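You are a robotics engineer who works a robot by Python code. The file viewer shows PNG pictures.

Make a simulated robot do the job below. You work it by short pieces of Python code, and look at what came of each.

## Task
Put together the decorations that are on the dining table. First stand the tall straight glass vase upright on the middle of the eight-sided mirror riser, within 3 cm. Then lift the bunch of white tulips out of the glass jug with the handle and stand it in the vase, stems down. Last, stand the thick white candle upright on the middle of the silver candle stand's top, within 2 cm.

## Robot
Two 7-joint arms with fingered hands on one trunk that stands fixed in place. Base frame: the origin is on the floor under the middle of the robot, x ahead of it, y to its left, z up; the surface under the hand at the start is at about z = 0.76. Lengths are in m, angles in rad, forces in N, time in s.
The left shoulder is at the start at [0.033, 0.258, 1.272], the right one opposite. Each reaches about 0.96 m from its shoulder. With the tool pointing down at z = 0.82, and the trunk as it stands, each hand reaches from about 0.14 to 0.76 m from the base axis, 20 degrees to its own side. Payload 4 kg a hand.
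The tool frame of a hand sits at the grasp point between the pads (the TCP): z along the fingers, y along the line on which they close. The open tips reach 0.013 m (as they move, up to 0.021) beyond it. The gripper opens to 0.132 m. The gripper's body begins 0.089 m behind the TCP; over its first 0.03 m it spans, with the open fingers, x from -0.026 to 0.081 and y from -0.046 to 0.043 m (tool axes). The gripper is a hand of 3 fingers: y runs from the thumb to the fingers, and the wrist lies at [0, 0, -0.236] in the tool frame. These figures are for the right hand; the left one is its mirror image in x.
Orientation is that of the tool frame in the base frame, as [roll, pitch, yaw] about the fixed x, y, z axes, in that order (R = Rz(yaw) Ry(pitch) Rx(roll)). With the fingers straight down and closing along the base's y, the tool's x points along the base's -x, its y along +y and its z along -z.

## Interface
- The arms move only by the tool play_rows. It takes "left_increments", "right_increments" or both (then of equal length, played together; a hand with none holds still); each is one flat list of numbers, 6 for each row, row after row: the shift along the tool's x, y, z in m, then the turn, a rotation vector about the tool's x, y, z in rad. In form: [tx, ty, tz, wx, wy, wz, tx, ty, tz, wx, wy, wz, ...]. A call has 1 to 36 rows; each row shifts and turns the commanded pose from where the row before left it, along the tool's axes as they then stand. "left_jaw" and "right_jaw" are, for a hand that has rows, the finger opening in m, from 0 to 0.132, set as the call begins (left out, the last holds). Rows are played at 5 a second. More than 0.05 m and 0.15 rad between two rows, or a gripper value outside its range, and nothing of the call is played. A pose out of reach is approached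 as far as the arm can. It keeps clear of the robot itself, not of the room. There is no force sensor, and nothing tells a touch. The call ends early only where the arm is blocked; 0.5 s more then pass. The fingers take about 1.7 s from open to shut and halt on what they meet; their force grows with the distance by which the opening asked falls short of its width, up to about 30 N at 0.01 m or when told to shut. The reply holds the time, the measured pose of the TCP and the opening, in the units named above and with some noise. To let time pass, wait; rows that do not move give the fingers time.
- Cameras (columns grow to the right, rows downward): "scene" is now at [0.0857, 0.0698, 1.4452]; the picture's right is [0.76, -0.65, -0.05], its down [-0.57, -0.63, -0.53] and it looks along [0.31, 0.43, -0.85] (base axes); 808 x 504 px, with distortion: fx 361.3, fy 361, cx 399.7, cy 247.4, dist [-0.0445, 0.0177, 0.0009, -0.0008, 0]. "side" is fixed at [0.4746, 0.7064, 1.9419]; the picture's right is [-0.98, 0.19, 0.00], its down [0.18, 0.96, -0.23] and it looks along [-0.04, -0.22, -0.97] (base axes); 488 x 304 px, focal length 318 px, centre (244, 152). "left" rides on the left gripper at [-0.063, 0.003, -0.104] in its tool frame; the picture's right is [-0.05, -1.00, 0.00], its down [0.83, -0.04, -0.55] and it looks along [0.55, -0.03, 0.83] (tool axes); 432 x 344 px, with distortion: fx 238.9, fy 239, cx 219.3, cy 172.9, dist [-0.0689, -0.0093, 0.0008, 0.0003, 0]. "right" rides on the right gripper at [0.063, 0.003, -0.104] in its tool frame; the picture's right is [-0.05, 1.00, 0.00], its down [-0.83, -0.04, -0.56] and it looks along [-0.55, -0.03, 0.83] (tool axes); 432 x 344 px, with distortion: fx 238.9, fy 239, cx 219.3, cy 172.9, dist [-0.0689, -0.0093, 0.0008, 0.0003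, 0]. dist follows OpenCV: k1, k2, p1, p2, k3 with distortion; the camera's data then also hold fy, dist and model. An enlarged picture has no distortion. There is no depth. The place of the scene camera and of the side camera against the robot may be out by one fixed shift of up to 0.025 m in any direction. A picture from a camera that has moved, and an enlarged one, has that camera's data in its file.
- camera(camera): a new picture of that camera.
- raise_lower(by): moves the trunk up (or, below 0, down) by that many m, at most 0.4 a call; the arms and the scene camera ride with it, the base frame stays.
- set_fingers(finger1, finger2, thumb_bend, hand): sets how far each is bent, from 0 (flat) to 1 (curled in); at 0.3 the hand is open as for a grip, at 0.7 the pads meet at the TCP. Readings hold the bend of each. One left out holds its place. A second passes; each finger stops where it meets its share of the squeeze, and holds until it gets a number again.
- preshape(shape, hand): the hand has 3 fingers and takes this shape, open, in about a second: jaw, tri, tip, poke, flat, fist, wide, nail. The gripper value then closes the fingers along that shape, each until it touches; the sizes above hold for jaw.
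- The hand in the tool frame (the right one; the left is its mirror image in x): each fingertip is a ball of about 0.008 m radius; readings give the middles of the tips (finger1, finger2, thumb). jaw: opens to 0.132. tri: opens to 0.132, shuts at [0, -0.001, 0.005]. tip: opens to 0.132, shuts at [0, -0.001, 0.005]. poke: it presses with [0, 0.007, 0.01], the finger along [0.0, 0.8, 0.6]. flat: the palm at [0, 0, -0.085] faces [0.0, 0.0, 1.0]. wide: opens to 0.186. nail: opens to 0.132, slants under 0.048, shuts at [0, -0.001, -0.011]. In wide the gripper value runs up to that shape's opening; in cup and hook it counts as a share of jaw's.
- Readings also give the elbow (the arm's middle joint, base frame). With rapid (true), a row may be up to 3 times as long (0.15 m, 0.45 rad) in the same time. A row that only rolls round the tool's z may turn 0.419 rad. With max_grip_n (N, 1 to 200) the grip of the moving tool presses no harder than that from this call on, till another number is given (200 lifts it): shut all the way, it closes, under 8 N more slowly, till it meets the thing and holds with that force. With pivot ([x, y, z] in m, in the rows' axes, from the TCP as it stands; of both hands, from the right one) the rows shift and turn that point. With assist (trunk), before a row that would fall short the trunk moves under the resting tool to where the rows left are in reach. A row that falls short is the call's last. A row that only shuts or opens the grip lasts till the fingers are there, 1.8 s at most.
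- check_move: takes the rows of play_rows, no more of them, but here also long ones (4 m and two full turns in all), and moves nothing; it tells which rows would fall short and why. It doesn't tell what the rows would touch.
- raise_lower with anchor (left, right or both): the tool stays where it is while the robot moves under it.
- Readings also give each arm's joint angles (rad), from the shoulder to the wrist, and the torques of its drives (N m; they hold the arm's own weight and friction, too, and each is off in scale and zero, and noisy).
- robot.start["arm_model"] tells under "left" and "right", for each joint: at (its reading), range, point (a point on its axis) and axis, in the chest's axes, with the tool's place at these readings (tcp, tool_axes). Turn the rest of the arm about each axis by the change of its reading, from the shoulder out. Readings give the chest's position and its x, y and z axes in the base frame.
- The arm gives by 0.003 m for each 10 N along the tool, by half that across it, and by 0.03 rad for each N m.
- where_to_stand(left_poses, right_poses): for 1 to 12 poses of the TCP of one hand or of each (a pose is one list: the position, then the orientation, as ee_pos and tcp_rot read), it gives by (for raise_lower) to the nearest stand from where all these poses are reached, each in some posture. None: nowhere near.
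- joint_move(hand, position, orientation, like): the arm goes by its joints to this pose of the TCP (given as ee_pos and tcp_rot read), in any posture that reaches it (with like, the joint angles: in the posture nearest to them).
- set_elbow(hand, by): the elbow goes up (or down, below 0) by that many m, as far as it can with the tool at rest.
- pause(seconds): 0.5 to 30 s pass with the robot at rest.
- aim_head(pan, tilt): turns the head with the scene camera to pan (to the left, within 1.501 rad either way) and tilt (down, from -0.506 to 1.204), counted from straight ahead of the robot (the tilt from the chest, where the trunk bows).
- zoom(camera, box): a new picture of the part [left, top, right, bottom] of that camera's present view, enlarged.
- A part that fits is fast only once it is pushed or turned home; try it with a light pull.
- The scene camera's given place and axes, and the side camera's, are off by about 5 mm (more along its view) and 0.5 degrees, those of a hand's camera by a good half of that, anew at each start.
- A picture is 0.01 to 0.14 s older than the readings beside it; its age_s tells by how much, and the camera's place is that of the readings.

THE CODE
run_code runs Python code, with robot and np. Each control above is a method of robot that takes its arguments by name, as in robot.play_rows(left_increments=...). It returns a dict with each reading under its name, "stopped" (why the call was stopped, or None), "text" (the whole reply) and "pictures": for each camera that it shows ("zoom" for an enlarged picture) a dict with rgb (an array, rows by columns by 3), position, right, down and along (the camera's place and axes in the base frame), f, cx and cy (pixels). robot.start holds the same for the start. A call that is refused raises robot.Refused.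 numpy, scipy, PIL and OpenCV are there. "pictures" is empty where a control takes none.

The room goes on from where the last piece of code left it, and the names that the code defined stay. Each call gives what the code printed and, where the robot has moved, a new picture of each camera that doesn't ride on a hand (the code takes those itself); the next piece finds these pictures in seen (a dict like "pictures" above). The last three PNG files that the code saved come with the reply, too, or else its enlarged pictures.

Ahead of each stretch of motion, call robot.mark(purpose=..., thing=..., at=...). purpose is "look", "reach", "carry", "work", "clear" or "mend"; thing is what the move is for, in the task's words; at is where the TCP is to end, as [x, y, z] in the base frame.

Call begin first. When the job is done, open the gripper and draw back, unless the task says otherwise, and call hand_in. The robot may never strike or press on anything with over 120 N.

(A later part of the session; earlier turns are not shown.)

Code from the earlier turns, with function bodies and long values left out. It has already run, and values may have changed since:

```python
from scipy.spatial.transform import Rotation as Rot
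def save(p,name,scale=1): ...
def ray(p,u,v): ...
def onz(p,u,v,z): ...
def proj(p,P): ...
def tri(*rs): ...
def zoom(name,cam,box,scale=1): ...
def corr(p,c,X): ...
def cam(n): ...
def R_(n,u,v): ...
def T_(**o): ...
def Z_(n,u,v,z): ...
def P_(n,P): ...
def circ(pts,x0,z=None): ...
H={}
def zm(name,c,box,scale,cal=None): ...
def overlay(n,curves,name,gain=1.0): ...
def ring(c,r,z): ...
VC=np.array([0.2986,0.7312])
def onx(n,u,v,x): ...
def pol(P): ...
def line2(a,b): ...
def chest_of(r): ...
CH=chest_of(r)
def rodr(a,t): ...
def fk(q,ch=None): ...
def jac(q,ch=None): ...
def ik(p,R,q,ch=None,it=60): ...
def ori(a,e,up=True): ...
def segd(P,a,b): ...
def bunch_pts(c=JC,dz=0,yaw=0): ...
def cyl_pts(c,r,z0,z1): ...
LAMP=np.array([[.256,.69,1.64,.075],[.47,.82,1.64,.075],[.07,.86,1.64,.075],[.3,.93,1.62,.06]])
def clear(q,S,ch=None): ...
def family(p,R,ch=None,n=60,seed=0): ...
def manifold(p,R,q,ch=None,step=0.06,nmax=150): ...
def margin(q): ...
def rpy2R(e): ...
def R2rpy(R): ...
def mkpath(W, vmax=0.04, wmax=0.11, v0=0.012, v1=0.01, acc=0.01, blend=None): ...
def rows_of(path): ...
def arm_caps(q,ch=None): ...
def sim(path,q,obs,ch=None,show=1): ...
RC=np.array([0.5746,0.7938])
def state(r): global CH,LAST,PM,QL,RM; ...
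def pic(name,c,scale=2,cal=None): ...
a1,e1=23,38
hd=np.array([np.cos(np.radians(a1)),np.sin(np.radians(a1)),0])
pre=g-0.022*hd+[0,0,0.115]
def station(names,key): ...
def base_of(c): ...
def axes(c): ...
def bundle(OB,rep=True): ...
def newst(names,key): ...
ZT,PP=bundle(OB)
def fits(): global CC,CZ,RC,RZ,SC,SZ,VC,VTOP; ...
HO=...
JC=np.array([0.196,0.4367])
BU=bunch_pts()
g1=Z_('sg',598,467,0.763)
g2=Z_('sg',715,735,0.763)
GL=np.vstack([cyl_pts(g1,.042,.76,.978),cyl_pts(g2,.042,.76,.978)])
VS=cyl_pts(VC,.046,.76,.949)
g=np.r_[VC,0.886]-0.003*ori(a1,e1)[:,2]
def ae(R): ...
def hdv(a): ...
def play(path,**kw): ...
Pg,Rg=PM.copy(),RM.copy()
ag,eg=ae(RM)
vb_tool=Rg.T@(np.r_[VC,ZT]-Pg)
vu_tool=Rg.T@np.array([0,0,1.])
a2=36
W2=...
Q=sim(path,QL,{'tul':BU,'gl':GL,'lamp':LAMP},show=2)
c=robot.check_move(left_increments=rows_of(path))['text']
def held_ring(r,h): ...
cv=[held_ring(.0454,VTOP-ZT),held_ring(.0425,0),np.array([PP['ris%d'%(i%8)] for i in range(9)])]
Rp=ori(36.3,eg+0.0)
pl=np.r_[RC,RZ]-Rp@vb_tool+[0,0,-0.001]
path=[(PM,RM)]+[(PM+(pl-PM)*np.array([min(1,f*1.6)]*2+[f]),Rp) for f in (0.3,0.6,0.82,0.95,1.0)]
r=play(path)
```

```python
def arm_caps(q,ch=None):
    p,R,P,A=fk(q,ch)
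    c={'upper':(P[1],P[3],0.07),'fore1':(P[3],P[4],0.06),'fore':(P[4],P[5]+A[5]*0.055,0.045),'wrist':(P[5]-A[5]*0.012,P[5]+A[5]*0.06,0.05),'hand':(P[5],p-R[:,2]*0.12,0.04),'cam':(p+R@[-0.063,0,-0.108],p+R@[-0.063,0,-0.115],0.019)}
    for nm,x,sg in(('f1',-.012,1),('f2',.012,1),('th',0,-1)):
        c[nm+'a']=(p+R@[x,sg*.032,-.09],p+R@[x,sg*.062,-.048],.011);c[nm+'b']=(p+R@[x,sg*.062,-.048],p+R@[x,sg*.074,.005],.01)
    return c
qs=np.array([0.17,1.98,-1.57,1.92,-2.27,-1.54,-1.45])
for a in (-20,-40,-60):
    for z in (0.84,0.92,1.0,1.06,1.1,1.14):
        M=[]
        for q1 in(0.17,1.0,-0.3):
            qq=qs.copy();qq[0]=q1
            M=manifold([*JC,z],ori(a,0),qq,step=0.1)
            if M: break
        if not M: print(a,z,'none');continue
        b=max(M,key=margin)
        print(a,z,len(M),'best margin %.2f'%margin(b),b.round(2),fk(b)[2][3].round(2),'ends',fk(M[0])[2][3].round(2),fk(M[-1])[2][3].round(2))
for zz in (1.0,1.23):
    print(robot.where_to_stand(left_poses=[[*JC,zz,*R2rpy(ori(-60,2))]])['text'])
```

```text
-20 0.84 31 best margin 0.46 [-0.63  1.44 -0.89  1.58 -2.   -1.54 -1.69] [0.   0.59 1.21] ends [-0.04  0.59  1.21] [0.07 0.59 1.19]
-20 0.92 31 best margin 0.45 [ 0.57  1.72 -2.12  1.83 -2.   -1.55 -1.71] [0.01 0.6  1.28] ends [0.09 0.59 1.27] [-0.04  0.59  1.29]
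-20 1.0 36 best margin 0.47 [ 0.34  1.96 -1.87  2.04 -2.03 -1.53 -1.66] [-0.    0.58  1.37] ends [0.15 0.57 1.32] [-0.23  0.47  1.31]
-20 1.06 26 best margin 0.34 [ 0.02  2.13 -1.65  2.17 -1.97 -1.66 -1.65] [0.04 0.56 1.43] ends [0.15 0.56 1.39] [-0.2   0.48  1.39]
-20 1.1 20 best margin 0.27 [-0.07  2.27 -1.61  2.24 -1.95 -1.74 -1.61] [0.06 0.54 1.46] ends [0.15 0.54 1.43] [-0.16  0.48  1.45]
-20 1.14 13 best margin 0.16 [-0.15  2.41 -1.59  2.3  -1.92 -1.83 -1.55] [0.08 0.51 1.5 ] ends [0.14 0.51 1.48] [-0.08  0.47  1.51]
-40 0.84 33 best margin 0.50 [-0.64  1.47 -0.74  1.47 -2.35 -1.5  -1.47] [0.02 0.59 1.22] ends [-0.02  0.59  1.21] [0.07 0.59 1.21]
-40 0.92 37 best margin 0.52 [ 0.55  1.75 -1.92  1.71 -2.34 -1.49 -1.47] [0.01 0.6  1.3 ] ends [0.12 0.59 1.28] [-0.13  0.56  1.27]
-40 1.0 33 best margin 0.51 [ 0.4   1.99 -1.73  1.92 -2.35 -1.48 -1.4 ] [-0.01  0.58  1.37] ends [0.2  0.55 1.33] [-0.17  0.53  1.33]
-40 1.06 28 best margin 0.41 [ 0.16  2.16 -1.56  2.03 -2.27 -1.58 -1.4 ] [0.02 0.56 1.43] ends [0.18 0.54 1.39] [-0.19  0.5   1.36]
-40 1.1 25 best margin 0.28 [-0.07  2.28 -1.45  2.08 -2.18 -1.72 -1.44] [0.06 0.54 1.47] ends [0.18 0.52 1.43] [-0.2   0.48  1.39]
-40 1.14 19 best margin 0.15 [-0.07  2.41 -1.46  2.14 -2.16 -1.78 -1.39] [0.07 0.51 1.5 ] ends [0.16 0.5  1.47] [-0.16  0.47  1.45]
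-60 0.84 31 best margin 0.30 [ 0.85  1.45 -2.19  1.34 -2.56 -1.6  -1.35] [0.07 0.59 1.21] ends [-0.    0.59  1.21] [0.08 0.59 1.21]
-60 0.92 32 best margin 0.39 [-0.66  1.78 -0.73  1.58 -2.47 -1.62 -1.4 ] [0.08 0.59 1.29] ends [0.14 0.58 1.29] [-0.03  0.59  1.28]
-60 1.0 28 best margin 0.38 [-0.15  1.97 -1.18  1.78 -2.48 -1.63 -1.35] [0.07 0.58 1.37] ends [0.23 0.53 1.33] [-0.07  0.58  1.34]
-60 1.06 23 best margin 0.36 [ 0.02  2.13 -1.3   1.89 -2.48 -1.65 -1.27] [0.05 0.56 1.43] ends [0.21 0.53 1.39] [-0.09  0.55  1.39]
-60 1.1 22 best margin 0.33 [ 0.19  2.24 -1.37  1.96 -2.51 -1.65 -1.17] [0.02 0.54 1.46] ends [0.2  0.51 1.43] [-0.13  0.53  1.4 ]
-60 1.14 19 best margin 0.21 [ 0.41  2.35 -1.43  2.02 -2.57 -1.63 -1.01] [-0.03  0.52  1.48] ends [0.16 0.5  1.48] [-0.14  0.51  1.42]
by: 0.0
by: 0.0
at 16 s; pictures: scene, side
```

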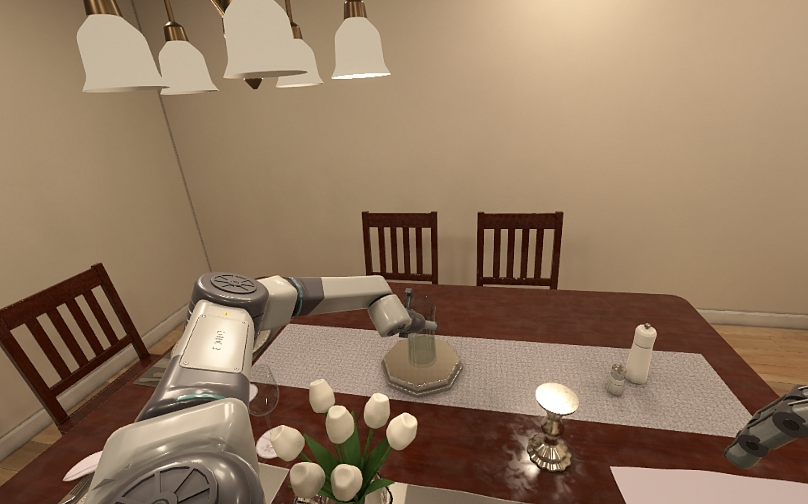

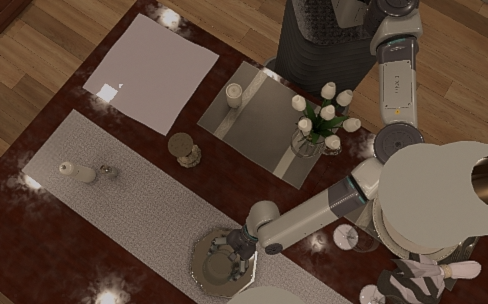

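```python
JUG=np.vstack([cyl_pts(JC,.056,.76,.970),[[.137,.50,.94,.02],[.152,.485,.945,.02],[.237,.39,.96,.012]]])
VS=cyl_pts(RC,.047,RZ,RZ+.189)
UP=0.13
ch2=(CH[0]+[-0.005,0,UP],CH[1])
ac,ec=ae(RM)
ret=PM-0.06*RM[:,2]+[0,0,0.005]
Q=sim(mkpath([[*PM,ac,ec],[*ret,ac,ec]]),QL,{'tul':BU,'vase':VS},show=2)
at,et=-60,3
gt=np.r_[JC,0.999];pt=gt-0.125*hdv(at)+[0,0,0.028]
Wt=[[*(ret+[0,0,UP]),ac,ec],[0.36,0.735,1.13,8,22],[0.20,0.665,1.10,-32,9],[0.132,0.585,1.055,-54,4],[*pt,at,et]]
print('transit');Qt=sim(mkpath(Wt,wmax=0.13),Q[-1],{'tul':BU,'gl':GL,'lamp':LAMP,'jug':JUG},ch2,show=2)
print('in');Qi=sim(mkpath([[*pt,at,et],[*(gt-0.07*hdv(at)+[0,0,0.004]),at,et],[*gt,at,et]]),Qt[-1],{'tul':BU,'gl':GL,'jug':JUG},ch2,show=2)
Wl=[[*gt,at,et],[*(gt+[0,0,0.12]),at,et],[*(gt+[0.002,0.002,0.215]),at+3,et],[*(gt+[0.06,0.06,0.245]),at+15,et],[0.43,0.67,1.25,-12,et],[*RC,1.24,10,et]]
def bfun(i,p,R): return bunch_pts(p[:2],p[2]-0.999,ae(R)[0]-at)
print('carry');pc=mkpath(Wl,vmax=0.03);Qc=sim(pc,Qi[-1],{'tul':bfun,'gl':GL,'lamp':LAMP},ch2,show=2)
for (p,R),q in list(zip(pc,Qc))[::3]:
    Bp=bfun(0,p,R);c=arm_caps(q,ch2);print({k:round(float((segd(Bp[:,:3],*c[k][:2])-Bp[:,3]-c[k][2]).min()),3) for k in('upper','fore1','fore')})
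print('insert');Qn=sim(mkpath([[*RC,1.24,10,et],[*RC,1.035,10,et]]),Qc[-1],{'gl':GL,'vase':VS},ch2,show=2)
```

```text
0 [0.573 0.796 0.924] True [ 1.55  1.43 -1.95  1.11 -2.07  0.34 -0.72] [0.11 0.59 1.25] {'tul': (0.072, 'upper'), 'vase': (0.011, 'f1b')}
2 [0.556 0.784 0.942] True [ 1.59  1.51 -1.92  1.25 -2.16  0.42 -0.68] [0.08 0.6  1.26] {'tul': (0.081, 'upper'), 'vase': (0.017, 'f1b')}
4 [0.539 0.772 0.962] True [ 1.63  1.6  -1.89  1.37 -2.21  0.49 -0.67] [0.05 0.6  1.26] {'tul': (0.089, 'upper'), 'vase': (0.025, 'f1b')}
5 [0.534 0.768 0.966] True [ 1.64  1.62 -1.88  1.4  -2.22  0.51 -0.67] [0.05 0.6  1.26] {'tul': (0.09, 'upper'), 'vase': (0.028, 'f1b')}
transit
0 [0.534 0.768 1.096] True [ 1.64  1.61 -1.88  1.39 -2.21  0.5  -0.67] [0.05 0.6  1.39] {'tul': (0.186, 'wrist'), 'gl': (0.313, 'f2a'), 'lamp': (0.168, 'fore1'), 'jug': (0.304, 'wrist')}
2 [0.505 0.765 1.105] True [ 1.63  1.73 -1.87  1.49 -2.23  0.42 -0.74] [0.   0.6  1.39] {'tul': (0.158, 'wrist'), 'gl': (0.289, 'wrist'), 'lamp': (0.186, 'fore1'), 'jug': (0.288, 'wrist')}
4 [0.44  0.754 1.121] True [ 1.34  1.94 -1.75  1.61 -1.92  0.06 -1.11] [-0.06  0.59  1.42] {'tul': (0.123, 'wrist'), 'gl': (0.239, 'hand'), 'lamp': (0.204, 'fore1'), 'jug': (0.271, 'wrist')}
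6 [0.367 0.737 1.13 ] True [ 0.8   2.06 -1.56  1.64 -2.07 -0.5  -0.88] [-0.06  0.57  1.5 ] {'tul': (0.135, 'wrist'), 'gl': (0.19, 'hand'), 'lamp': (0.169, 'fore1'), 'jug': (0.264, 'wrist')}
8 [0.305 0.718 1.126] True [ 0.78  2.07 -1.71  1.55 -2.23 -0.9  -0.84] [-0.06  0.57  1.5 ] {'tul': (0.12, 'tha'), 'gl': (0.154, 'hand'), 'lamp': (0.173, 'fore1'), 'jug': (0.23, 'thb')}
10 [0.25  0.695 1.115] True [ 0.8   2.   -1.85  1.4  -2.34 -1.26 -0.86] [-0.06  0.58  1.48] {'tul': (0.076, 'thb'), 'gl': (0.128, 'hand'), 'lamp': (0.183, 'fore1'), 'jug': (0.191, 'thb')}
12 [0.2   0.665 1.1  ] True [ 0.83  1.9  -1.99  1.25 -2.43 -1.56 -0.92] [-0.04  0.59  1.45] {'tul': (0.058, 'thb'), 'gl': (0.108, 'hand'), 'lamp': (0.196, 'fore1'), 'jug': (0.16, 'thb')}
14 [0.149 0.622 1.077] True [ 0.84  1.78 -2.12  1.16 -2.52 -1.79 -1.06] [-0.01  0.6   1.42] {'tul': (0.069, 'thb'), 'gl': (0.096, 'hand'), 'lamp': (0.207, 'upper'), 'jug': (0.126, 'thb')}
16 [0.132 0.578 1.05 ] True [ 0.84  1.69 -2.16  1.17 -2.61 -1.84 -1.17] [0.01 0.6  1.4 ] {'tul': (0.061, 'thb'), 'gl': (0.073, 'wrist'), 'lamp': (0.213, 'upper'), 'jug': (0.101, 'thb')}
18 [0.133 0.551 1.032] True [ 0.83  1.64 -2.17  1.19 -2.65 -1.82 -1.22] [0.02 0.6  1.39] {'tul': (0.056, 'f1b'), 'gl': (0.045, 'wrist'), 'lamp': (0.214, 'upper'), 'jug': (0.083, 'thb')}
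19 [0.134 0.545 1.027] True [ 0.83  1.63 -2.17  1.2  -2.65 -1.81 -1.23] [0.02 0.6  1.38] {'tul': (0.053, 'f1b'), 'gl': (0.039, 'wrist'), 'lamp': (0.214, 'upper'), 'jug': (0.079, 'thb')}
in
0 [0.134 0.545 1.027] True [ 0.83  1.63 -2.17  1.2  -2.65 -1.81 -1.23] [0.02 0.6  1.38] {'tul': (0.053, 'f1b'), 'gl': (0.039, 'wrist'), 'jug': (0.079, 'thb')}
2 [0.145 0.526 1.014] True [ 0.84  1.6  -2.17  1.24 -2.65 -1.75 -1.25] [0.03 0.6  1.38] {'tul': (0.051, 'f1b'), 'gl': (0.026, 'wrist'), 'jug': (0.063, 'thb')}
4 [0.169 0.484 1.002] True [ 0.86  1.6  -2.14  1.35 -2.66 -1.62 -1.26] [0.03 0.6  1.38] {'tul': (0.042, 'f1b'), 'gl': (0.027, 'wrist'), 'jug': (0.033, 'f2b')}
6 [0.187 0.452 0.999] True [ 0.88  1.61 -2.11  1.45 -2.68 -1.52 -1.26] [0.03 0.6  1.38] {'tul': (0.025, 'cam'), 'gl': (0.045, 'wrist'), 'jug': (0.021, 'f2b')}
8 [0.196 0.437 0.999] True [ 0.89  1.62 -2.1   1.5  -2.68 -1.47 -1.26] [0.03 0.6  1.38] {'tul': (0.008, 'cam'), 'gl': (0.058, 'wrist'), 'jug': (0.017, 'hand')}
carry
0 [0.196 0.437 0.999] True [ 0.89  1.62 -2.1   1.5  -2.68 -1.47 -1.26] [0.03 0.6  1.38] {'tul': (0.006, 'cam'), 'gl': (0.058, 'wrist'), 'lamp': (0.212, 'upper')}
2 [0.196 0.437 1.031] True [ 0.92  1.73 -2.04  1.6  -2.75 -1.44 -1.19] [-0.    0.6   1.41] {'tul': (0.006, 'cam'), 'gl': (0.08, 'wrist'), 'lamp': (0.212, 'upper')}
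4 [0.196 0.437 1.089] True [ 0.92  1.93 -1.92  1.77 -2.83 -1.4  -1.05] [-0.05  0.59  1.45] {'tul': (0.006, 'cam'), 'gl': (0.13, 'wrist'), 'lamp': (0.206, 'upper')}
6 [0.196 0.437 1.148] True [ 0.89  2.1  -1.78  1.9  -2.85 -1.4  -0.94] [-0.08  0.57  1.5 ] {'tul': (0.006, 'cam'), 'gl': (0.175, 'wrist'), 'lamp': (0.213, 'fore1')}
8 [0.198 0.438 1.207] True [ 0.86  2.27 -1.68  2.01 -2.82 -1.41 -0.84] [-0.11  0.54  1.54] {'tul': (0.006, 'cam'), 'gl': (0.226, 'wrist'), 'lamp': (0.207, 'fore1')}
10 [0.23  0.471 1.238] True [ 0.88  2.32 -1.61  1.99 -2.72 -1.36 -0.76] [-0.12  0.53  1.54] {'tul': (0.006, 'cam'), 'gl': (0.244, 'wrist'), 'lamp': (0.201, 'fore1')}
12 [0.271 0.512 1.245] True [ 0.9   2.29 -1.58  1.91 -2.64 -1.27 -0.71] [-0.12  0.53  1.54] {'tul': (0.006, 'cam'), 'gl': (0.242, 'wrist'), 'lamp': (0.192, 'fore1')}
14 [0.313 0.554 1.247] True [ 0.92  2.24 -1.56  1.84 -2.56 -1.16 -0.68] [-0.11  0.54  1.52] {'tul': (0.006, 'cam'), 'gl': (0.237, 'wrist'), 'lamp': (0.183, 'fore1')}
16 [0.355 0.596 1.249] True [ 0.94  2.18 -1.53  1.77 -2.49 -1.03 -0.67] [-0.1   0.55  1.51] {'tul': (0.006, 'cam'), 'gl': (0.234, 'wrist'), 'lamp': (0.174, 'fore1')}
18 [0.397 0.638 1.25 ] True [ 0.96  2.11 -1.5   1.68 -2.42 -0.9  -0.66] [-0.08  0.57  1.5 ] {'tul': (0.006, 'cam'), 'gl': (0.234, 'wrist'), 'lamp': (0.167, 'fore1')}
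20 [0.44  0.679 1.25 ] True [ 0.98  2.02 -1.46  1.59 -2.37 -0.77 -0.66] [-0.06  0.58  1.48] {'tul': (0.006, 'cam'), 'gl': (0.237, 'wrist'), 'lamp': (0.162, 'fore1')}
22 [0.483 0.719 1.248] True [ 1.    1.92 -1.42  1.48 -2.34 -0.64 -0.67] [-0.04  0.59  1.46] {'tul': (0.006, 'cam'), 'gl': (0.242, 'wrist'), 'lamp': (0.162, 'fore1')}
24 [0.527 0.759 1.245] True [ 1.01  1.79 -1.37  1.34 -2.33 -0.52 -0.67] [-0.    0.6   1.43] {'tul': (0.006, 'cam'), 'gl': (0.253, 'wrist'), 'lamp': (0.163, 'fore1')}
26 [0.561 0.788 1.242] True [ 1.03  1.69 -1.32  1.21 -2.36 -0.44 -0.66] [0.03 0.6  1.41] {'tul': (0.006, 'cam'), 'gl': (0.266, 'wrist'), 'lamp': (0.16, 'fore1')}
28 [0.577 0.802 1.24 ] True [ 1.03  1.63 -1.29  1.14 -2.39 -0.4  -0.64] [0.04 0.6  1.4 ] {'tul': (0.006, 'cam'), 'gl': (0.273, 'wrist'), 'lamp': (0.159, 'fore1')}
{'upper': 0.207, 'fore1': 0.165, 'fore': 0.102}
{'upper': 0.177, 'fore1': 0.174, 'fore': 0.107}
{'upper': 0.125, 'fore1': 0.175, 'fore': 0.107}
{'upper': 0.106, 'fore1': 0.178, 'fore': 0.107}
{'upper': 0.184, 'fore1': 0.199, 'fore': 0.106}
{'upper': 0.267, 'fore1': 0.228, 'fore': 0.106}
{'upper': 0.324, 'fore1': 0.256, 'fore': 0.106}
{'upper': 0.37, 'fore1': 0.282, 'fore': 0.106}
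{'upper': 0.397, 'fore1': 0.303, 'fore': 0.106}
{'upper': 0.41, 'fore1': 0.314, 'fore': 0.105}
insert
0 [0.577 0.802 1.24 ] True [ 1.03  1.63 -1.29  1.14 -2.39 -0.4  -0.64] [0.04 0.6  1.4 ] {'gl': (0.273, 'wrist'), 'vase': (0.236, 'hand')}
2 [0.577 0.802 1.212] True [ 1.01  1.59 -1.34  1.09 -2.29 -0.46 -0.72] [0.05 0.6  1.39] {'gl': (0.252, 'wrist'), 'vase': (0.21, 'hand')}
4 [0.577 0.802 1.152] True [ 0.95  1.49 -1.42  0.96 -2.14 -0.58 -0.83] [0.08 0.59 1.37] {'gl': (0.207, 'wrist'), 'vase': (0.151, 'f2b')}
6 [0.577 0.802 1.093] True [ 0.87  1.35 -1.45  0.78 -2.07 -0.69 -0.86] [0.11 0.58 1.33] {'gl': (0.17, 'wrist'), 'vase': (0.094, 'f2b')}
8 [0.577 0.802 1.054] True [ 0.83  1.24 -1.46  0.63 -2.06 -0.76 -0.84] [0.13 0.57 1.3 ] {'gl': (0.15, 'wrist'), 'vase': (0.058, 'f2b')}
10 [0.577 0.802 1.035] True [ 0.81  1.18 -1.47  0.53 -2.07 -0.79 -0.81] [0.14 0.56 1.29] {'gl': (0.142, 'wrist'), 'vase': (0.042, 'f2b')}
at 16 s; pictures: none, as the robot has not moved
```

```python
robot.mark(purpose='clear',thing='tall straight glass vase',at=[float(x) for x in ret])
r=robot.play_rows(left_increments=[0]*6,left_jaw=0.132);state(r)
assert r['left_gripper_width']>0.125
ac,ec=ae(RM);ret=PM-0.065*RM[:,2]+[0,0,0.004]
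r=play(mkpath([[*PM,ac,ec],[*ret,ac,ec]],v1=0.02))
robot.mark(purpose='reach',thing='bunch of white tulips',at=[float(x) for x in gt])
r=robot.raise_lower(by=0.13);state(r);print(r['chest axes'],r['trunk travel left (down, up)'],r['right_ee_pos'])
pic('h5','left',2.5);newst(['h5'],'left5')
overlay('h5',[ring(RC,.0425,RZ),ring(RC,.0454,RZ+VTOP-ZT),np.array([PP['ris%d'%(i%8)] for i in range(9)])],'h5o.png')
```

```text
t 17.4 stopped None tcp [0.5715 0.7964 0.9217] head 36.2 tilt 38.1 yz -0.005 w 0.1314 bend [0.3, 0.3, 0.3]
  q [ 1.555  1.442 -1.941  1.138 -2.091  0.349 -0.705] elbow [0.103, 0.5889, 1.2537] chest [-0.0031  0.0028  1.2739] tau [11.66, 0.28, 8.28, -0.83, 0.45, -0.47, 0.09]
t 19.3 stopped None tcp [0.5294 0.7646 0.966 ] head 36.3 tilt 38.2 yz 0.003 w 0.1315 bend [0.3, 0.3, 0.3]
  q [ 1.62   1.648 -1.85   1.447 -2.238  0.527 -0.665] elbow [0.0376, 0.599, 1.2639] chest [-0.0035  0.0028  1.2739] tau [8.86, -0.54, 9.76, 0.56, 0.39, -0.46, 0.08]
  err [-0.0007 -0.0017  0.0002] [0.0011 0.0033 0.0006]
t 21.4 stopped None tcp [0.5305 0.767  1.0926] head 36.3 tilt 38.5 yz 0.003 w 0.1315 bend [0.3, 0.3, 0.3]
  q [ 1.244  1.573 -1.557  1.37  -2.222  0.513 -0.656] elbow [0.0416, 0.5985, 1.3947] chest [-0.0257  0.0036  1.4048] tau [10.29, 5.8, 9.97, 0.41, 0.44, -0.37, 0.05]
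[[1.0, 0.0, -0.006], [0.0, 1.0, -0.0025], [0.006, 0.0025, 1.0]] [-0.43, 0.032] [0.4143, 0.0334, 1.3898]
at 21 s; pictures: scene, side, h5.png, h5o.png
```

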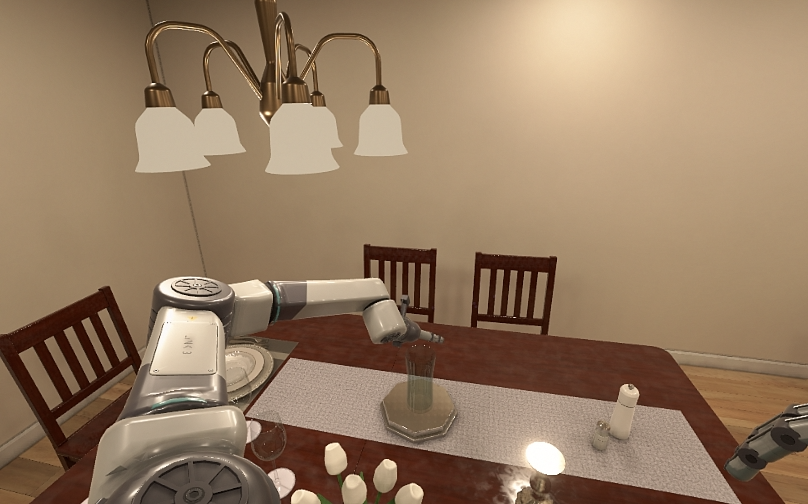

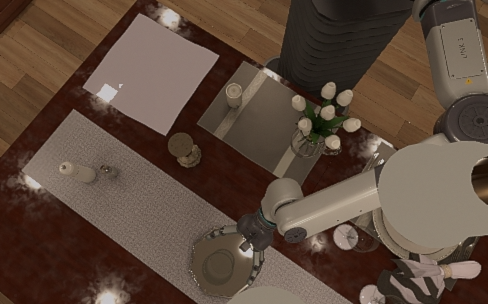

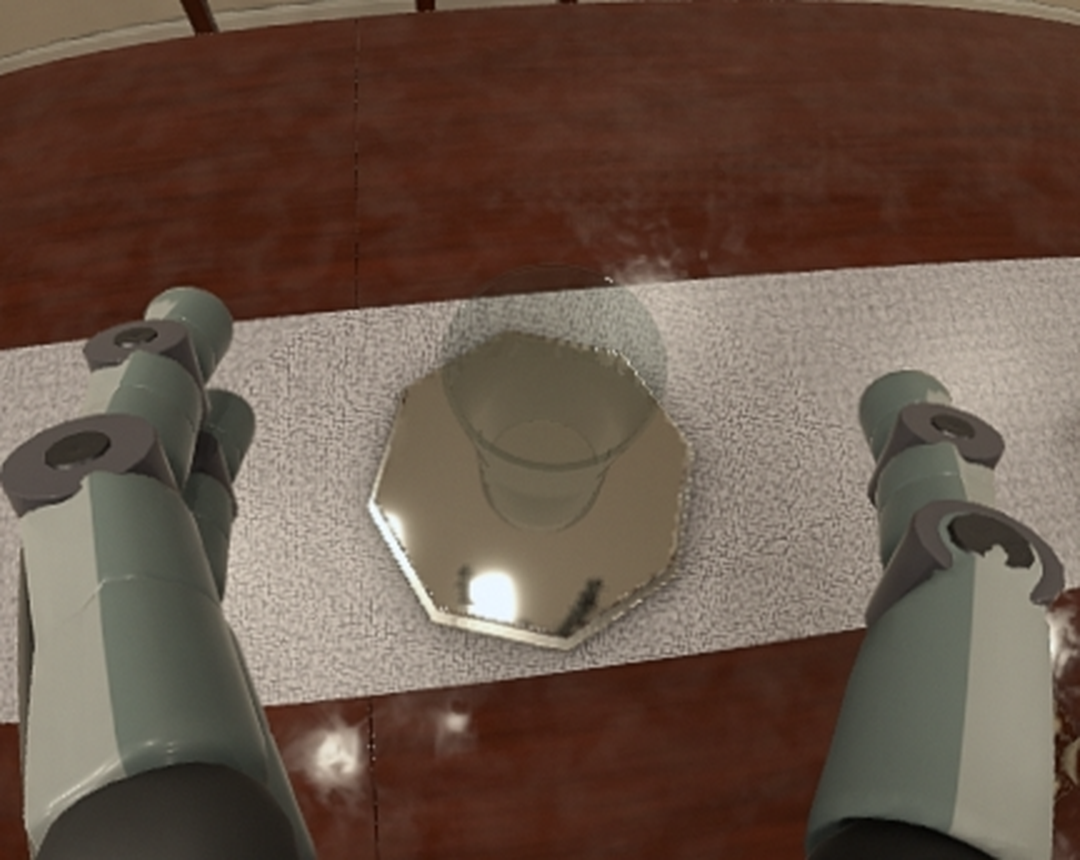

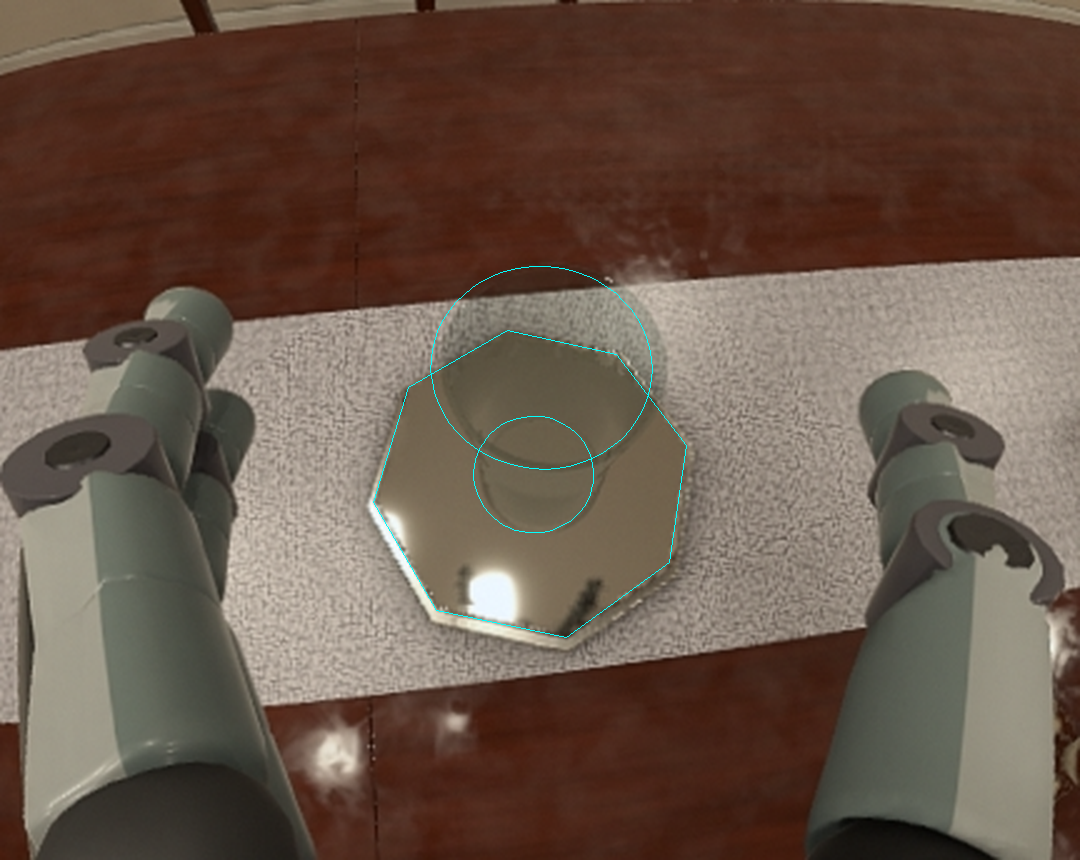

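```python
zm('h5z','left',[140,95,290,270],2.5,'left5')
zm('s5','side',[175,220,285,304],2.5)
zm('c5','scene',[370,335,470,450],1.8);newst(['c5'],'scene5')
ac,ec=ae(RM)
Wt=[[*PM,ac,ec],[0.36,0.735,1.13,8,22],[0.20,0.665,1.10,-32,9],[0.132,0.585,1.055,-54,4],[*pt,at,et]]
ptr=mkpath(Wt,wmax=0.13,v1=0.015)
print('transit');Qt=sim(ptr,QL,{'tul':BU,'gl':GL,'lamp':LAMP,'jug':JUG},show=2)
print(robot.check_move(left_increments=rows_of(ptr))['text'])
Wl=[[*gt,at,et],[*(gt+[0,0,0.12]),at+6,et],[*(gt+[0.002,0.002,0.215]),at+15,et],[*(gt+[0.06,0.06,0.245]),at+28,et],[0.43,0.67,1.25,0,et],[*RC,1.24,24,et]]
pi_=mkpath([[*pt,at,et],[*(gt-0.07*hdv(at)+[0,0,0.004]),at,et],[*gt,at,et]])
print('in');Qi=sim(pi_,Qt[-1],{'tul':BU,'gl':GL,'jug':JUG},show=2)
print('carry');pc=mkpath(Wl,vmax=0.045);Qc=sim(pc,Qi[-1],{'tul':bfun,'gl':GL,'lamp':LAMP},show=2)
pn=mkpath([[*RC,1.24,24,et],[*RC,1.035,24,et]],vmax=0.045)
print('insert');Qn=sim(pn,Qc[-1],{'gl':GL,'vase':VS},show=2)
allp=ptr[::3]+[ptr[-1],pi_[-1]]+pc[2::2]+[pc[-1]]+pn[2::2]+[pn[-1]];print(len(allp))
print(robot.check_move(left_increments=rows_of(allp))['text'])
```

```text
h5z (343, 432, 3) 459.8 224.6 152.4
s5 (304, 488, 3) 1152.7 294.7 -246.1
c5 (507, 808, 3) 1557.3 314.8 -378.7
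transit
0 [0.53  0.767 1.093] True [ 1.24  1.56 -1.56  1.34 -2.2   0.5  -0.67] [0.04 0.6  1.39] {'tul': (0.182, 'wrist'), 'gl': (0.308, 'f2a'), 'lamp': (0.168, 'fore1'), 'jug': (0.3, 'wrist')}
2 [0.502 0.763 1.102] True [ 1.22  1.67 -1.58  1.45 -2.24  0.4  -0.67] [0.01 0.6  1.41] {'tul': (0.155, 'wrist'), 'gl': (0.286, 'wrist'), 'lamp': (0.175, 'fore1'), 'jug': (0.285, 'wrist')}
4 [0.44  0.753 1.119] True [ 1.16  1.88 -1.61  1.61 -2.26  0.11 -0.72] [-0.06  0.59  1.43] {'tul': (0.121, 'wrist'), 'gl': (0.238, 'hand'), 'lamp': (0.193, 'fore1'), 'jug': (0.268, 'wrist')}
6 [0.37  0.738 1.13 ] True [ 0.98  2.04 -1.64  1.65 -2.29 -0.34 -0.74] [-0.09  0.58  1.47] {'tul': (0.134, 'wrist'), 'gl': (0.192, 'hand'), 'lamp': (0.187, 'fore1'), 'jug': (0.264, 'wrist')}
8 [0.309 0.719 1.127] True [ 0.96  2.08 -1.77  1.58 -2.42 -0.75 -0.73] [-0.11  0.57  1.48] {'tul': (0.122, 'tha'), 'gl': (0.156, 'hand'), 'lamp': (0.195, 'fore1'), 'jug': (0.233, 'thb')}
10 [0.255 0.697 1.116] True [ 1.    2.04 -1.91  1.44 -2.52 -1.11 -0.75] [-0.1   0.58  1.47] {'tul': (0.08, 'thb'), 'gl': (0.13, 'hand'), 'lamp': (0.205, 'fore1'), 'jug': (0.194, 'thb')}
12 [0.205 0.669 1.102] True [ 1.05  1.96 -2.06  1.29 -2.59 -1.43 -0.81] [-0.09  0.58  1.44] {'tul': (0.057, 'thb'), 'gl': (0.11, 'hand'), 'lamp': (0.215, 'fore1'), 'jug': (0.164, 'thb')}
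14 [0.155 0.628 1.08 ] True [ 1.1   1.86 -2.23  1.19 -2.65 -1.68 -0.94] [-0.06  0.59  1.42] {'tul': (0.07, 'thb'), 'gl': (0.097, 'hand'), 'lamp': (0.225, 'upper'), 'jug': (0.13, 'thb')}
16 [0.132 0.583 1.054] True [ 1.12  1.75 -2.36  1.18 -2.7  -1.78 -1.08] [-0.03  0.6   1.4 ] {'tul': (0.062, 'thb'), 'gl': (0.082, 'wrist'), 'lamp': (0.224, 'upper'), 'jug': (0.104, 'thb')}
18 [0.133 0.553 1.033] True [ 1.12  1.66 -2.42  1.2  -2.7  -1.78 -1.16] [-0.01  0.6   1.39] {'tul': (0.057, 'f1b'), 'gl': (0.051, 'wrist'), 'lamp': (0.226, 'upper'), 'jug': (0.084, 'thb')}
19 [0.134 0.545 1.027] True [ 1.11  1.64 -2.44  1.2  -2.69 -1.77 -1.18] [-0.    0.6   1.38] {'tul': (0.053, 'f1b'), 'gl': (0.042, 'wrist'), 'lamp': (0.227, 'upper'), 'jug': (0.079, 'thb')}
every row is in reach
left fingertips at the last pose, as now bent (base frame): [[0.2, 0.578, 1.039], [0.199, 0.579, 1.015], [0.07, 0.505, 1.026]]
in
0 [0.134 0.545 1.027] True [ 1.11  1.64 -2.44  1.2  -2.69 -1.77 -1.18] [-0.    0.6   1.38] {'tul': (0.053, 'f1b'), 'gl': (0.042, 'wrist'), 'jug': (0.079, 'thb')}
2 [0.145 0.526 1.014] True [ 1.11  1.6  -2.45  1.23 -2.66 -1.73 -1.21] [0.01 0.6  1.38] {'tul': (0.051, 'f1b'), 'gl': (0.028, 'wrist'), 'jug': (0.063, 'thb')}
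4 [0.169 0.484 1.002] True [ 1.13  1.59 -2.43  1.35 -2.67 -1.6  -1.23] [0.01 0.6  1.38] {'tul': (0.042, 'f1b'), 'gl': (0.029, 'wrist'), 'jug': (0.033, 'f2b')}
6 [0.187 0.452 0.999] True [ 1.15  1.6  -2.4   1.44 -2.69 -1.5  -1.22] [0.01 0.6  1.38] {'tul': (0.025, 'cam'), 'gl': (0.047, 'wrist'), 'jug': (0.021, 'f2b')}
8 [0.196 0.437 0.999] True [ 1.16  1.6  -2.39  1.49 -2.69 -1.45 -1.22] [0.01 0.6  1.38] {'tul': (0.008, 'cam'), 'gl': (0.059, 'wrist'), 'jug': (0.017, 'hand')}
carry
0 [0.196 0.437 0.999] True [ 1.16  1.6  -2.39  1.49 -2.69 -1.45 -1.22] [0.01 0.6  1.38] {'tul': (0.006, 'cam'), 'gl': (0.059, 'wrist'), 'lamp': (0.224, 'upper')}
2 [0.196 0.437 1.03 ] True [ 1.19  1.76 -2.29  1.61 -2.81 -1.38 -1.11] [-0.04  0.6   1.4 ] {'tul': (0.006, 'cam'), 'gl': (0.085, 'wrist'), 'lamp': (0.225, 'upper')}
4 [0.196 0.437 1.099] True [ 1.04  2.   -2.02  1.83 -2.85 -1.31 -0.98] [-0.09  0.58  1.45] {'tul': (0.006, 'cam'), 'gl': (0.148, 'wrist'), 'lamp': (0.23, 'upper')}
6 [0.197 0.438 1.187] True [ 0.97  2.28 -1.83  2.05 -2.81 -1.25 -0.84] [-0.16  0.54  1.51] {'tul': (0.006, 'cam'), 'gl': (0.229, 'wrist'), 'lamp': (0.242, 'fore1')}
8 [0.229 0.47  1.238] True [ 0.97  2.42 -1.72  2.11 -2.68 -1.14 -0.76] [-0.18  0.51  1.53] {'tul': (0.006, 'cam'), 'gl': (0.27, 'wrist'), 'lamp': (0.248, 'fore1')}
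10 [0.291 0.531 1.246] True [ 1.02  2.35 -1.67  2.03 -2.55 -0.95 -0.73] [-0.17  0.52  1.52] {'tul': (0.006, 'cam'), 'gl': (0.261, 'wrist'), 'lamp': (0.233, 'fore1')}
12 [0.352 0.594 1.249] True [ 1.09  2.24 -1.64  1.92 -2.43 -0.74 -0.75] [-0.16  0.54  1.49] {'tul': (0.006, 'cam'), 'gl': (0.252, 'wrist'), 'lamp': (0.215, 'fore1')}
14 [0.415 0.656 1.25 ] True [ 1.19  2.11 -1.64  1.79 -2.31 -0.53 -0.81] [-0.13  0.57  1.46] {'tul': (0.006, 'cam'), 'gl': (0.25, 'wrist'), 'lamp': (0.202, 'fore1')}
16 [0.478 0.715 1.249] True [ 1.37  1.94 -1.72  1.61 -2.14 -0.35 -0.98] [-0.08  0.59  1.42] {'tul': (0.006, 'cam'), 'gl': (0.26, 'wrist'), 'lamp': (0.2, 'fore1')}
18 [0.528 0.759 1.245] True [ 1.6   1.79 -1.92  1.43 -1.84 -0.28 -1.28] [-0.03  0.6   1.39] {'tul': (0.006, 'cam'), 'gl': (0.273, 'wrist'), 'lamp': (0.208, 'fore1')}
20 [0.561 0.789 1.242] True [ 1.67  1.66 -2.05  1.29 -1.53 -0.32 -1.51] [0.01 0.6  1.39] {'tul': (0.006, 'cam'), 'gl': (0.272, 'wrist'), 'lamp': (0.195, 'fore1')}
22 [0.577 0.802 1.24 ] True [ 1.66  1.6  -2.08  1.22 -1.39 -0.35 -1.59] [0.03 0.6  1.39] {'tul': (0.006, 'cam'), 'gl': (0.275, 'wrist'), 'lamp': (0.186, 'fore1')}
insert
0 [0.577 0.802 1.24 ] True [ 1.66  1.6  -2.08  1.22 -1.39 -0.35 -1.59] [0.03 0.6  1.39] {'gl': (0.275, 'wrist'), 'vase': (0.236, 'hand')}
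2 [0.577 0.802 1.212] True [ 1.62  1.56 -2.13  1.18 -1.38 -0.42 -1.55] [0.04 0.6  1.39] {'gl': (0.254, 'wrist'), 'vase': (0.209, 'hand')}
4 [0.577 0.802 1.152] True [ 1.5   1.44 -2.23  1.07 -1.32 -0.58 -1.45] [0.08 0.59 1.38] {'gl': (0.211, 'wrist'), 'vase': (0.151, 'f2b')}
6 [0.577 0.802 1.093] True [ 1.34  1.3  -2.29  0.92 -1.23 -0.72 -1.36] [0.12 0.58 1.36] {'gl': (0.175, 'wrist'), 'vase': (0.094, 'f2b')}
8 [0.577 0.802 1.054] True [ 1.22  1.2  -2.31  0.8  -1.16 -0.78 -1.28] [0.14 0.57 1.33] {'gl': (0.155, 'wrist'), 'vase': (0.058, 'f2b')}
10 [0.577 0.802 1.035] True [ 1.15  1.14 -2.32  0.72 -1.13 -0.81 -1.24] [0.15 0.56 1.32] {'gl': (0.147, 'wrist'), 'vase': (0.041, 'f2b')}
27
every row is in reach
left fingertips at the last pose, as now bent (base frame): [[0.553, 0.872, 1.049], [0.552, 0.871, 1.025], [0.612, 0.735, 1.037]]
at 21 s; pictures: scene, side, h5z.png, s5.png, c5.png
```

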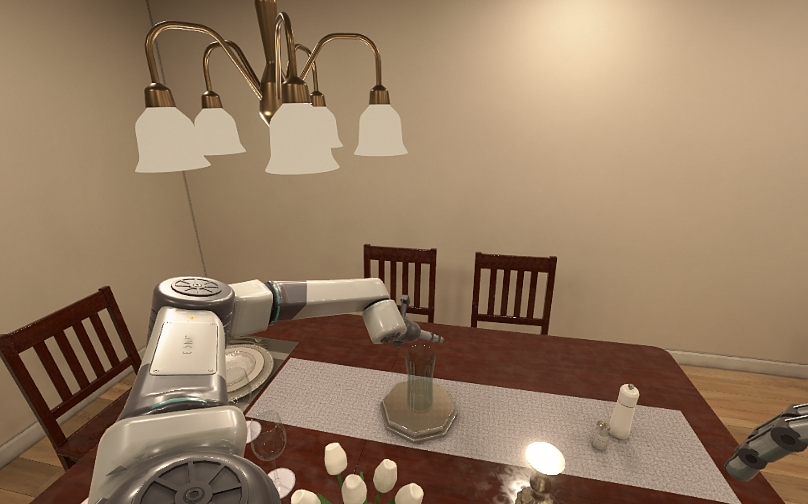

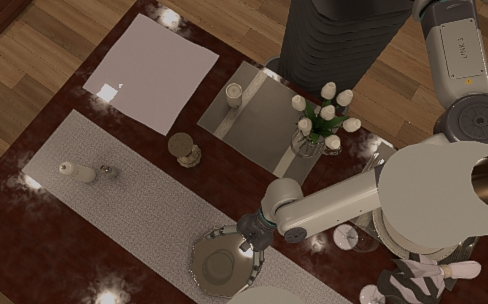

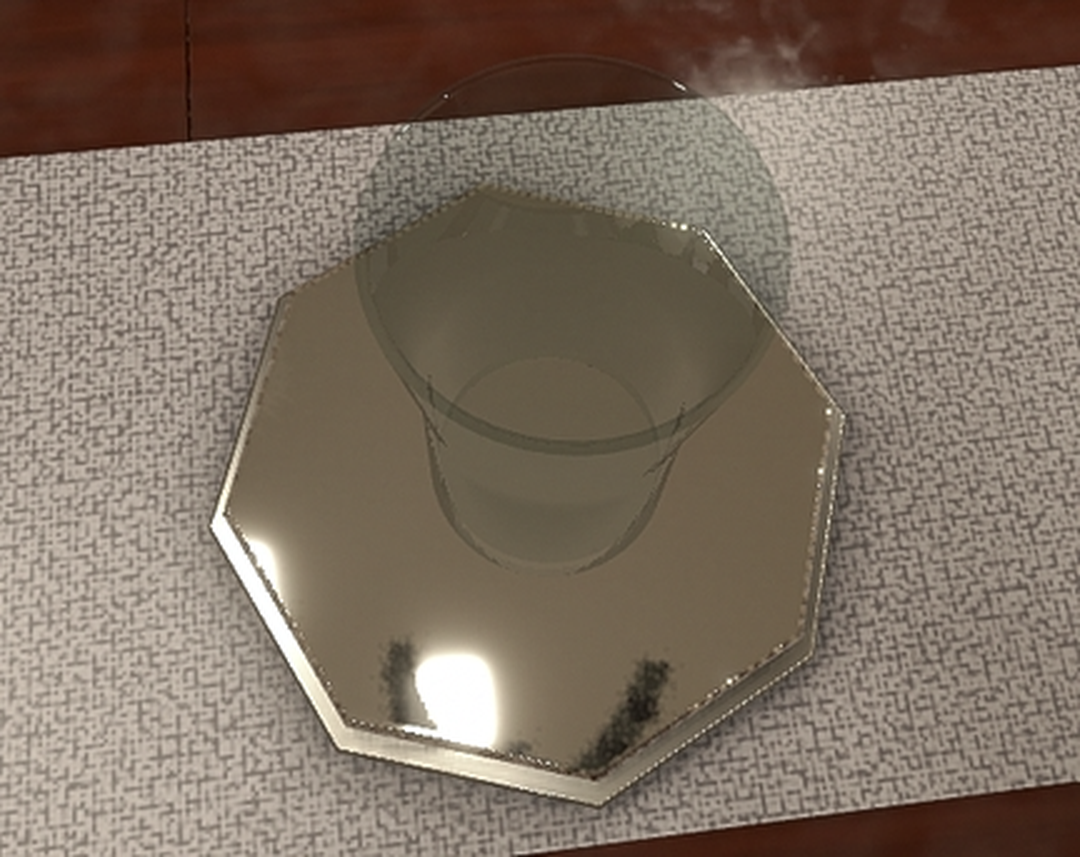

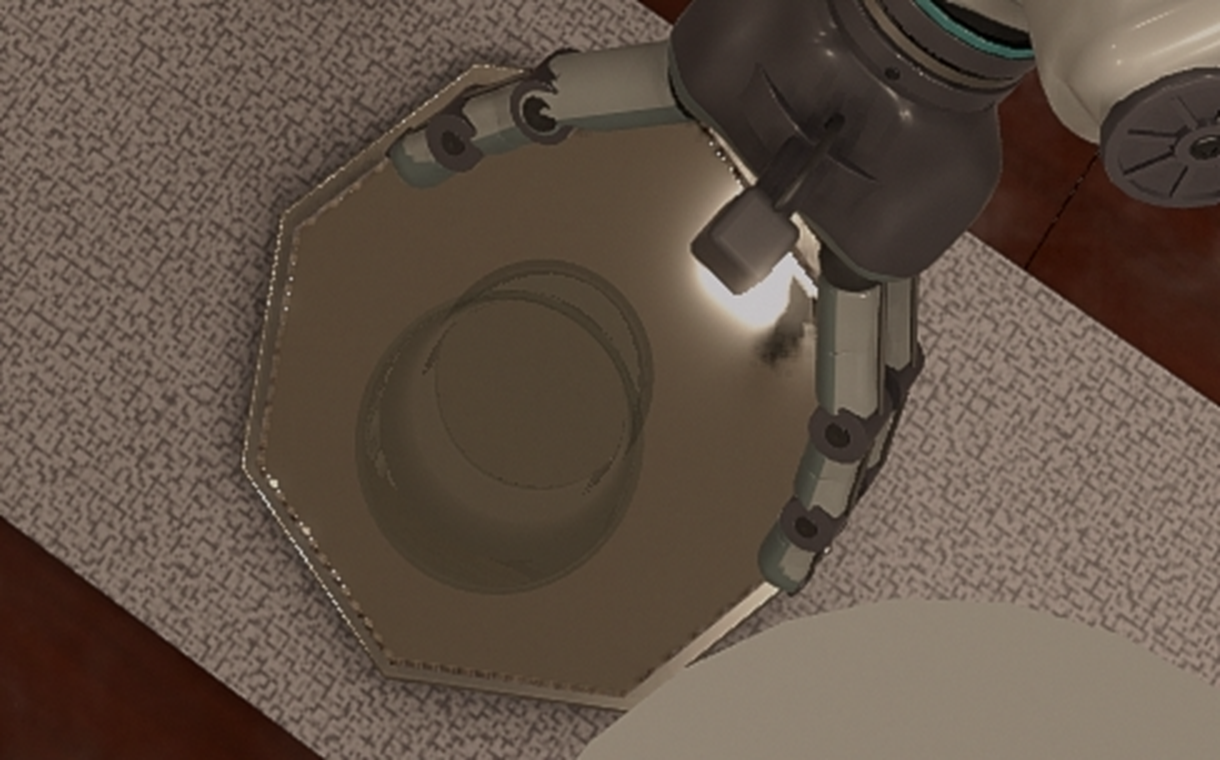

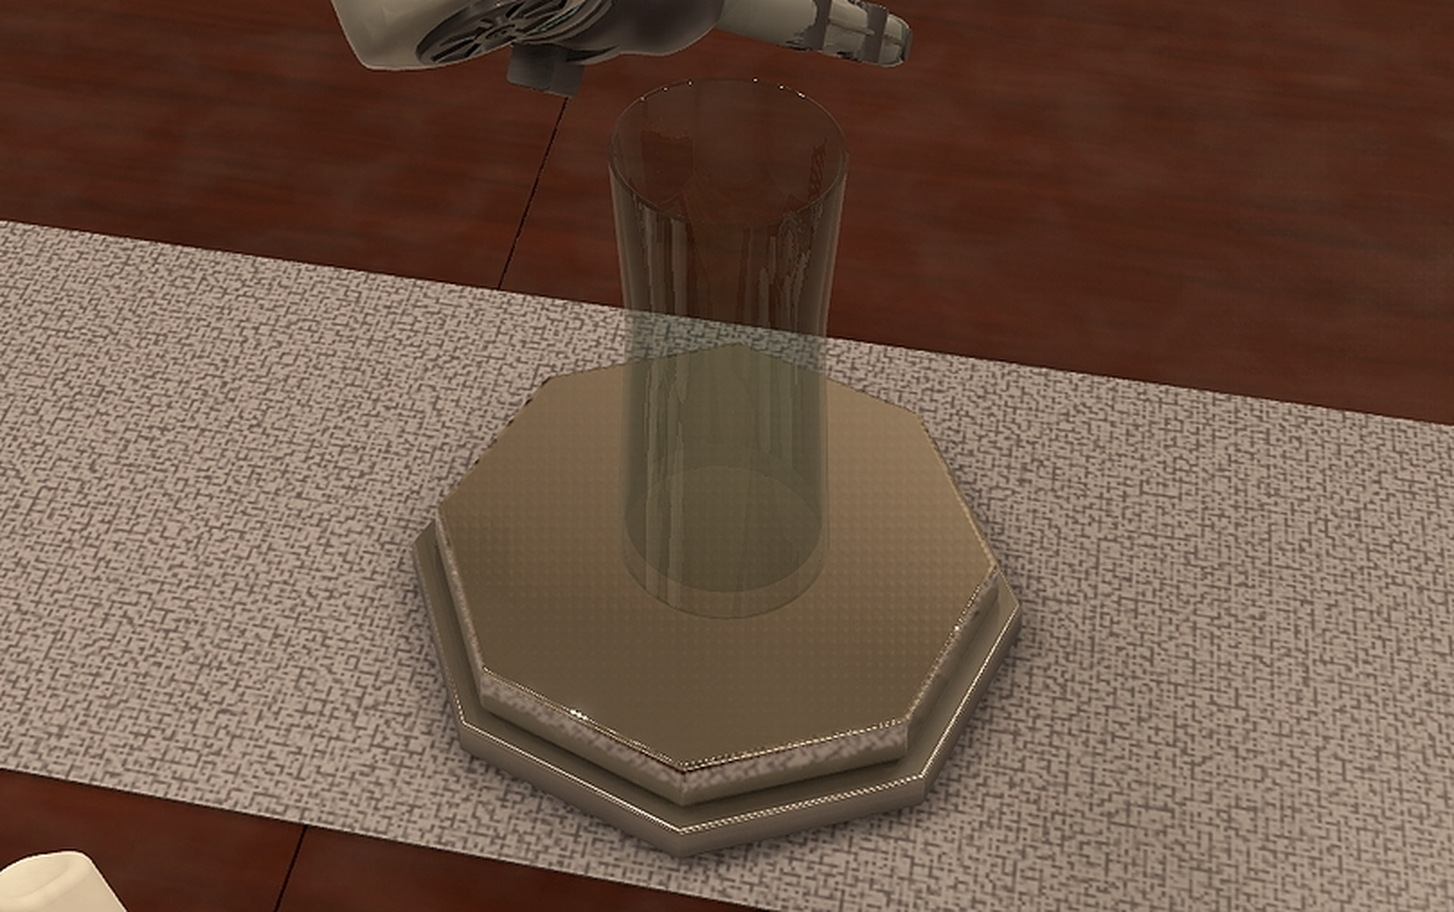

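```python
x,e=circ({'h5z':[(354,240),(402,130),(445,95),(570,55),(684,86),(792,250),(760,355),(575,455),(440,412)],'s5':[(356,445),(400,335),(505,290),(645,440),(605,545),(500,594),(400,550)],'c5':[(609,155),(642,99),(755,79),(805,95),(849,155)]},[.58,.8,.045,.98]);print('vase top',x,e)
VC2=x[:2].copy();VT2=x[3]
print('vase bot',circ({'s5':[(480,278),(545,259),(620,295),(653,365)],'c5':[(624,550),(660,600),(725,619),(795,598)],'h5z':[(455,530),(545,575),(620,548)]},[.58,.8,.04,.8],RZ))
for zz in(0.80,0.806,0.812): print('floor',zz,circ({'c5':[(627,530),(660,575),(725,592),(790,573),(725,466),(790,487)],'s5':[(437,390),(470,460),(540,489)],'h5z':[(455,405),(490,372),(552,357),(620,380),(655,430)]},[.58,.8,.04,.8],zz))
def toolray(n,uv,P,R): o,d=R_(n,*uv);return R.T@(o-P),R.T@d
Pa,Ra=np.array([0.3321,0.4482,1.239]),ori(0,90)
print('box',tri(toolray('ca',(610,555),Pa,Ra),toolray('c5',(575,95),PM,RM)),tri(toolray('ca',(598,470),Pa,Ra),toolray('c5',(508,80),PM,RM)))
VS=cyl_pts(VC2,.047,RZ,VT2)
robot.mark(purpose='reach',thing='bunch of white tulips',at=[float(x) for x in gt])
r=play(ptr)
pic('h6','left',2.5);newst(['h6'],'left6')
overlay('h6',[ring(JC,.049,.968),ring(JC,.0535,.76),[[*JC,.76],[*JC,1.14]],[gt]]+[[h] for h in H.values()],'h6o.png')
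zm('s6','side',[280,72,400,200],2.5)
```

```text
vase top [0.5793 0.7971 0.0455 0.9869] 0.0013
vase bot (array([0.5806, 0.7988, 0.042 ]), np.float64(0.0027))
floor 0.8 (array([0.5818, 0.8003, 0.0366]), np.float64(0.0041))
floor 0.806 (array([0.5788, 0.7976, 0.0376]), np.float64(0.0064))
floor 0.812 (array([0.5758, 0.7949, 0.0385]), np.float64(0.0099))
box (array([ 0.0434, -0.0054, -0.1038]), [0.0024, 0.0024]) (array([ 0.0418,  0.0056, -0.1343]), [0.0001, 0.0001])
t 25.5 stopped None tcp [0.1333 0.545  1.0266] head -60.2 tilt 2.9 yz 0.004 w 0.1315 bend [0.3, 0.3, 0.3]
  q [ 0.817  1.63  -2.171  1.21  -2.669 -1.78  -1.206] elbow [0.0026, 0.5986, 1.3892] chest [-0.0271  0.0043  1.4041] tau [1.24, 14.05, 1.36, -1.92, 0.01, -0.76, 0.15]
  err [-0.0002  0.     -0.0004] [ 0.0005 -0.0042 -0.0039]
s6 (304, 488, 3) 756.4 16.0 190.0
at 26 s; pictures: scene, side, h6.png, h6o.png, s6.png
```

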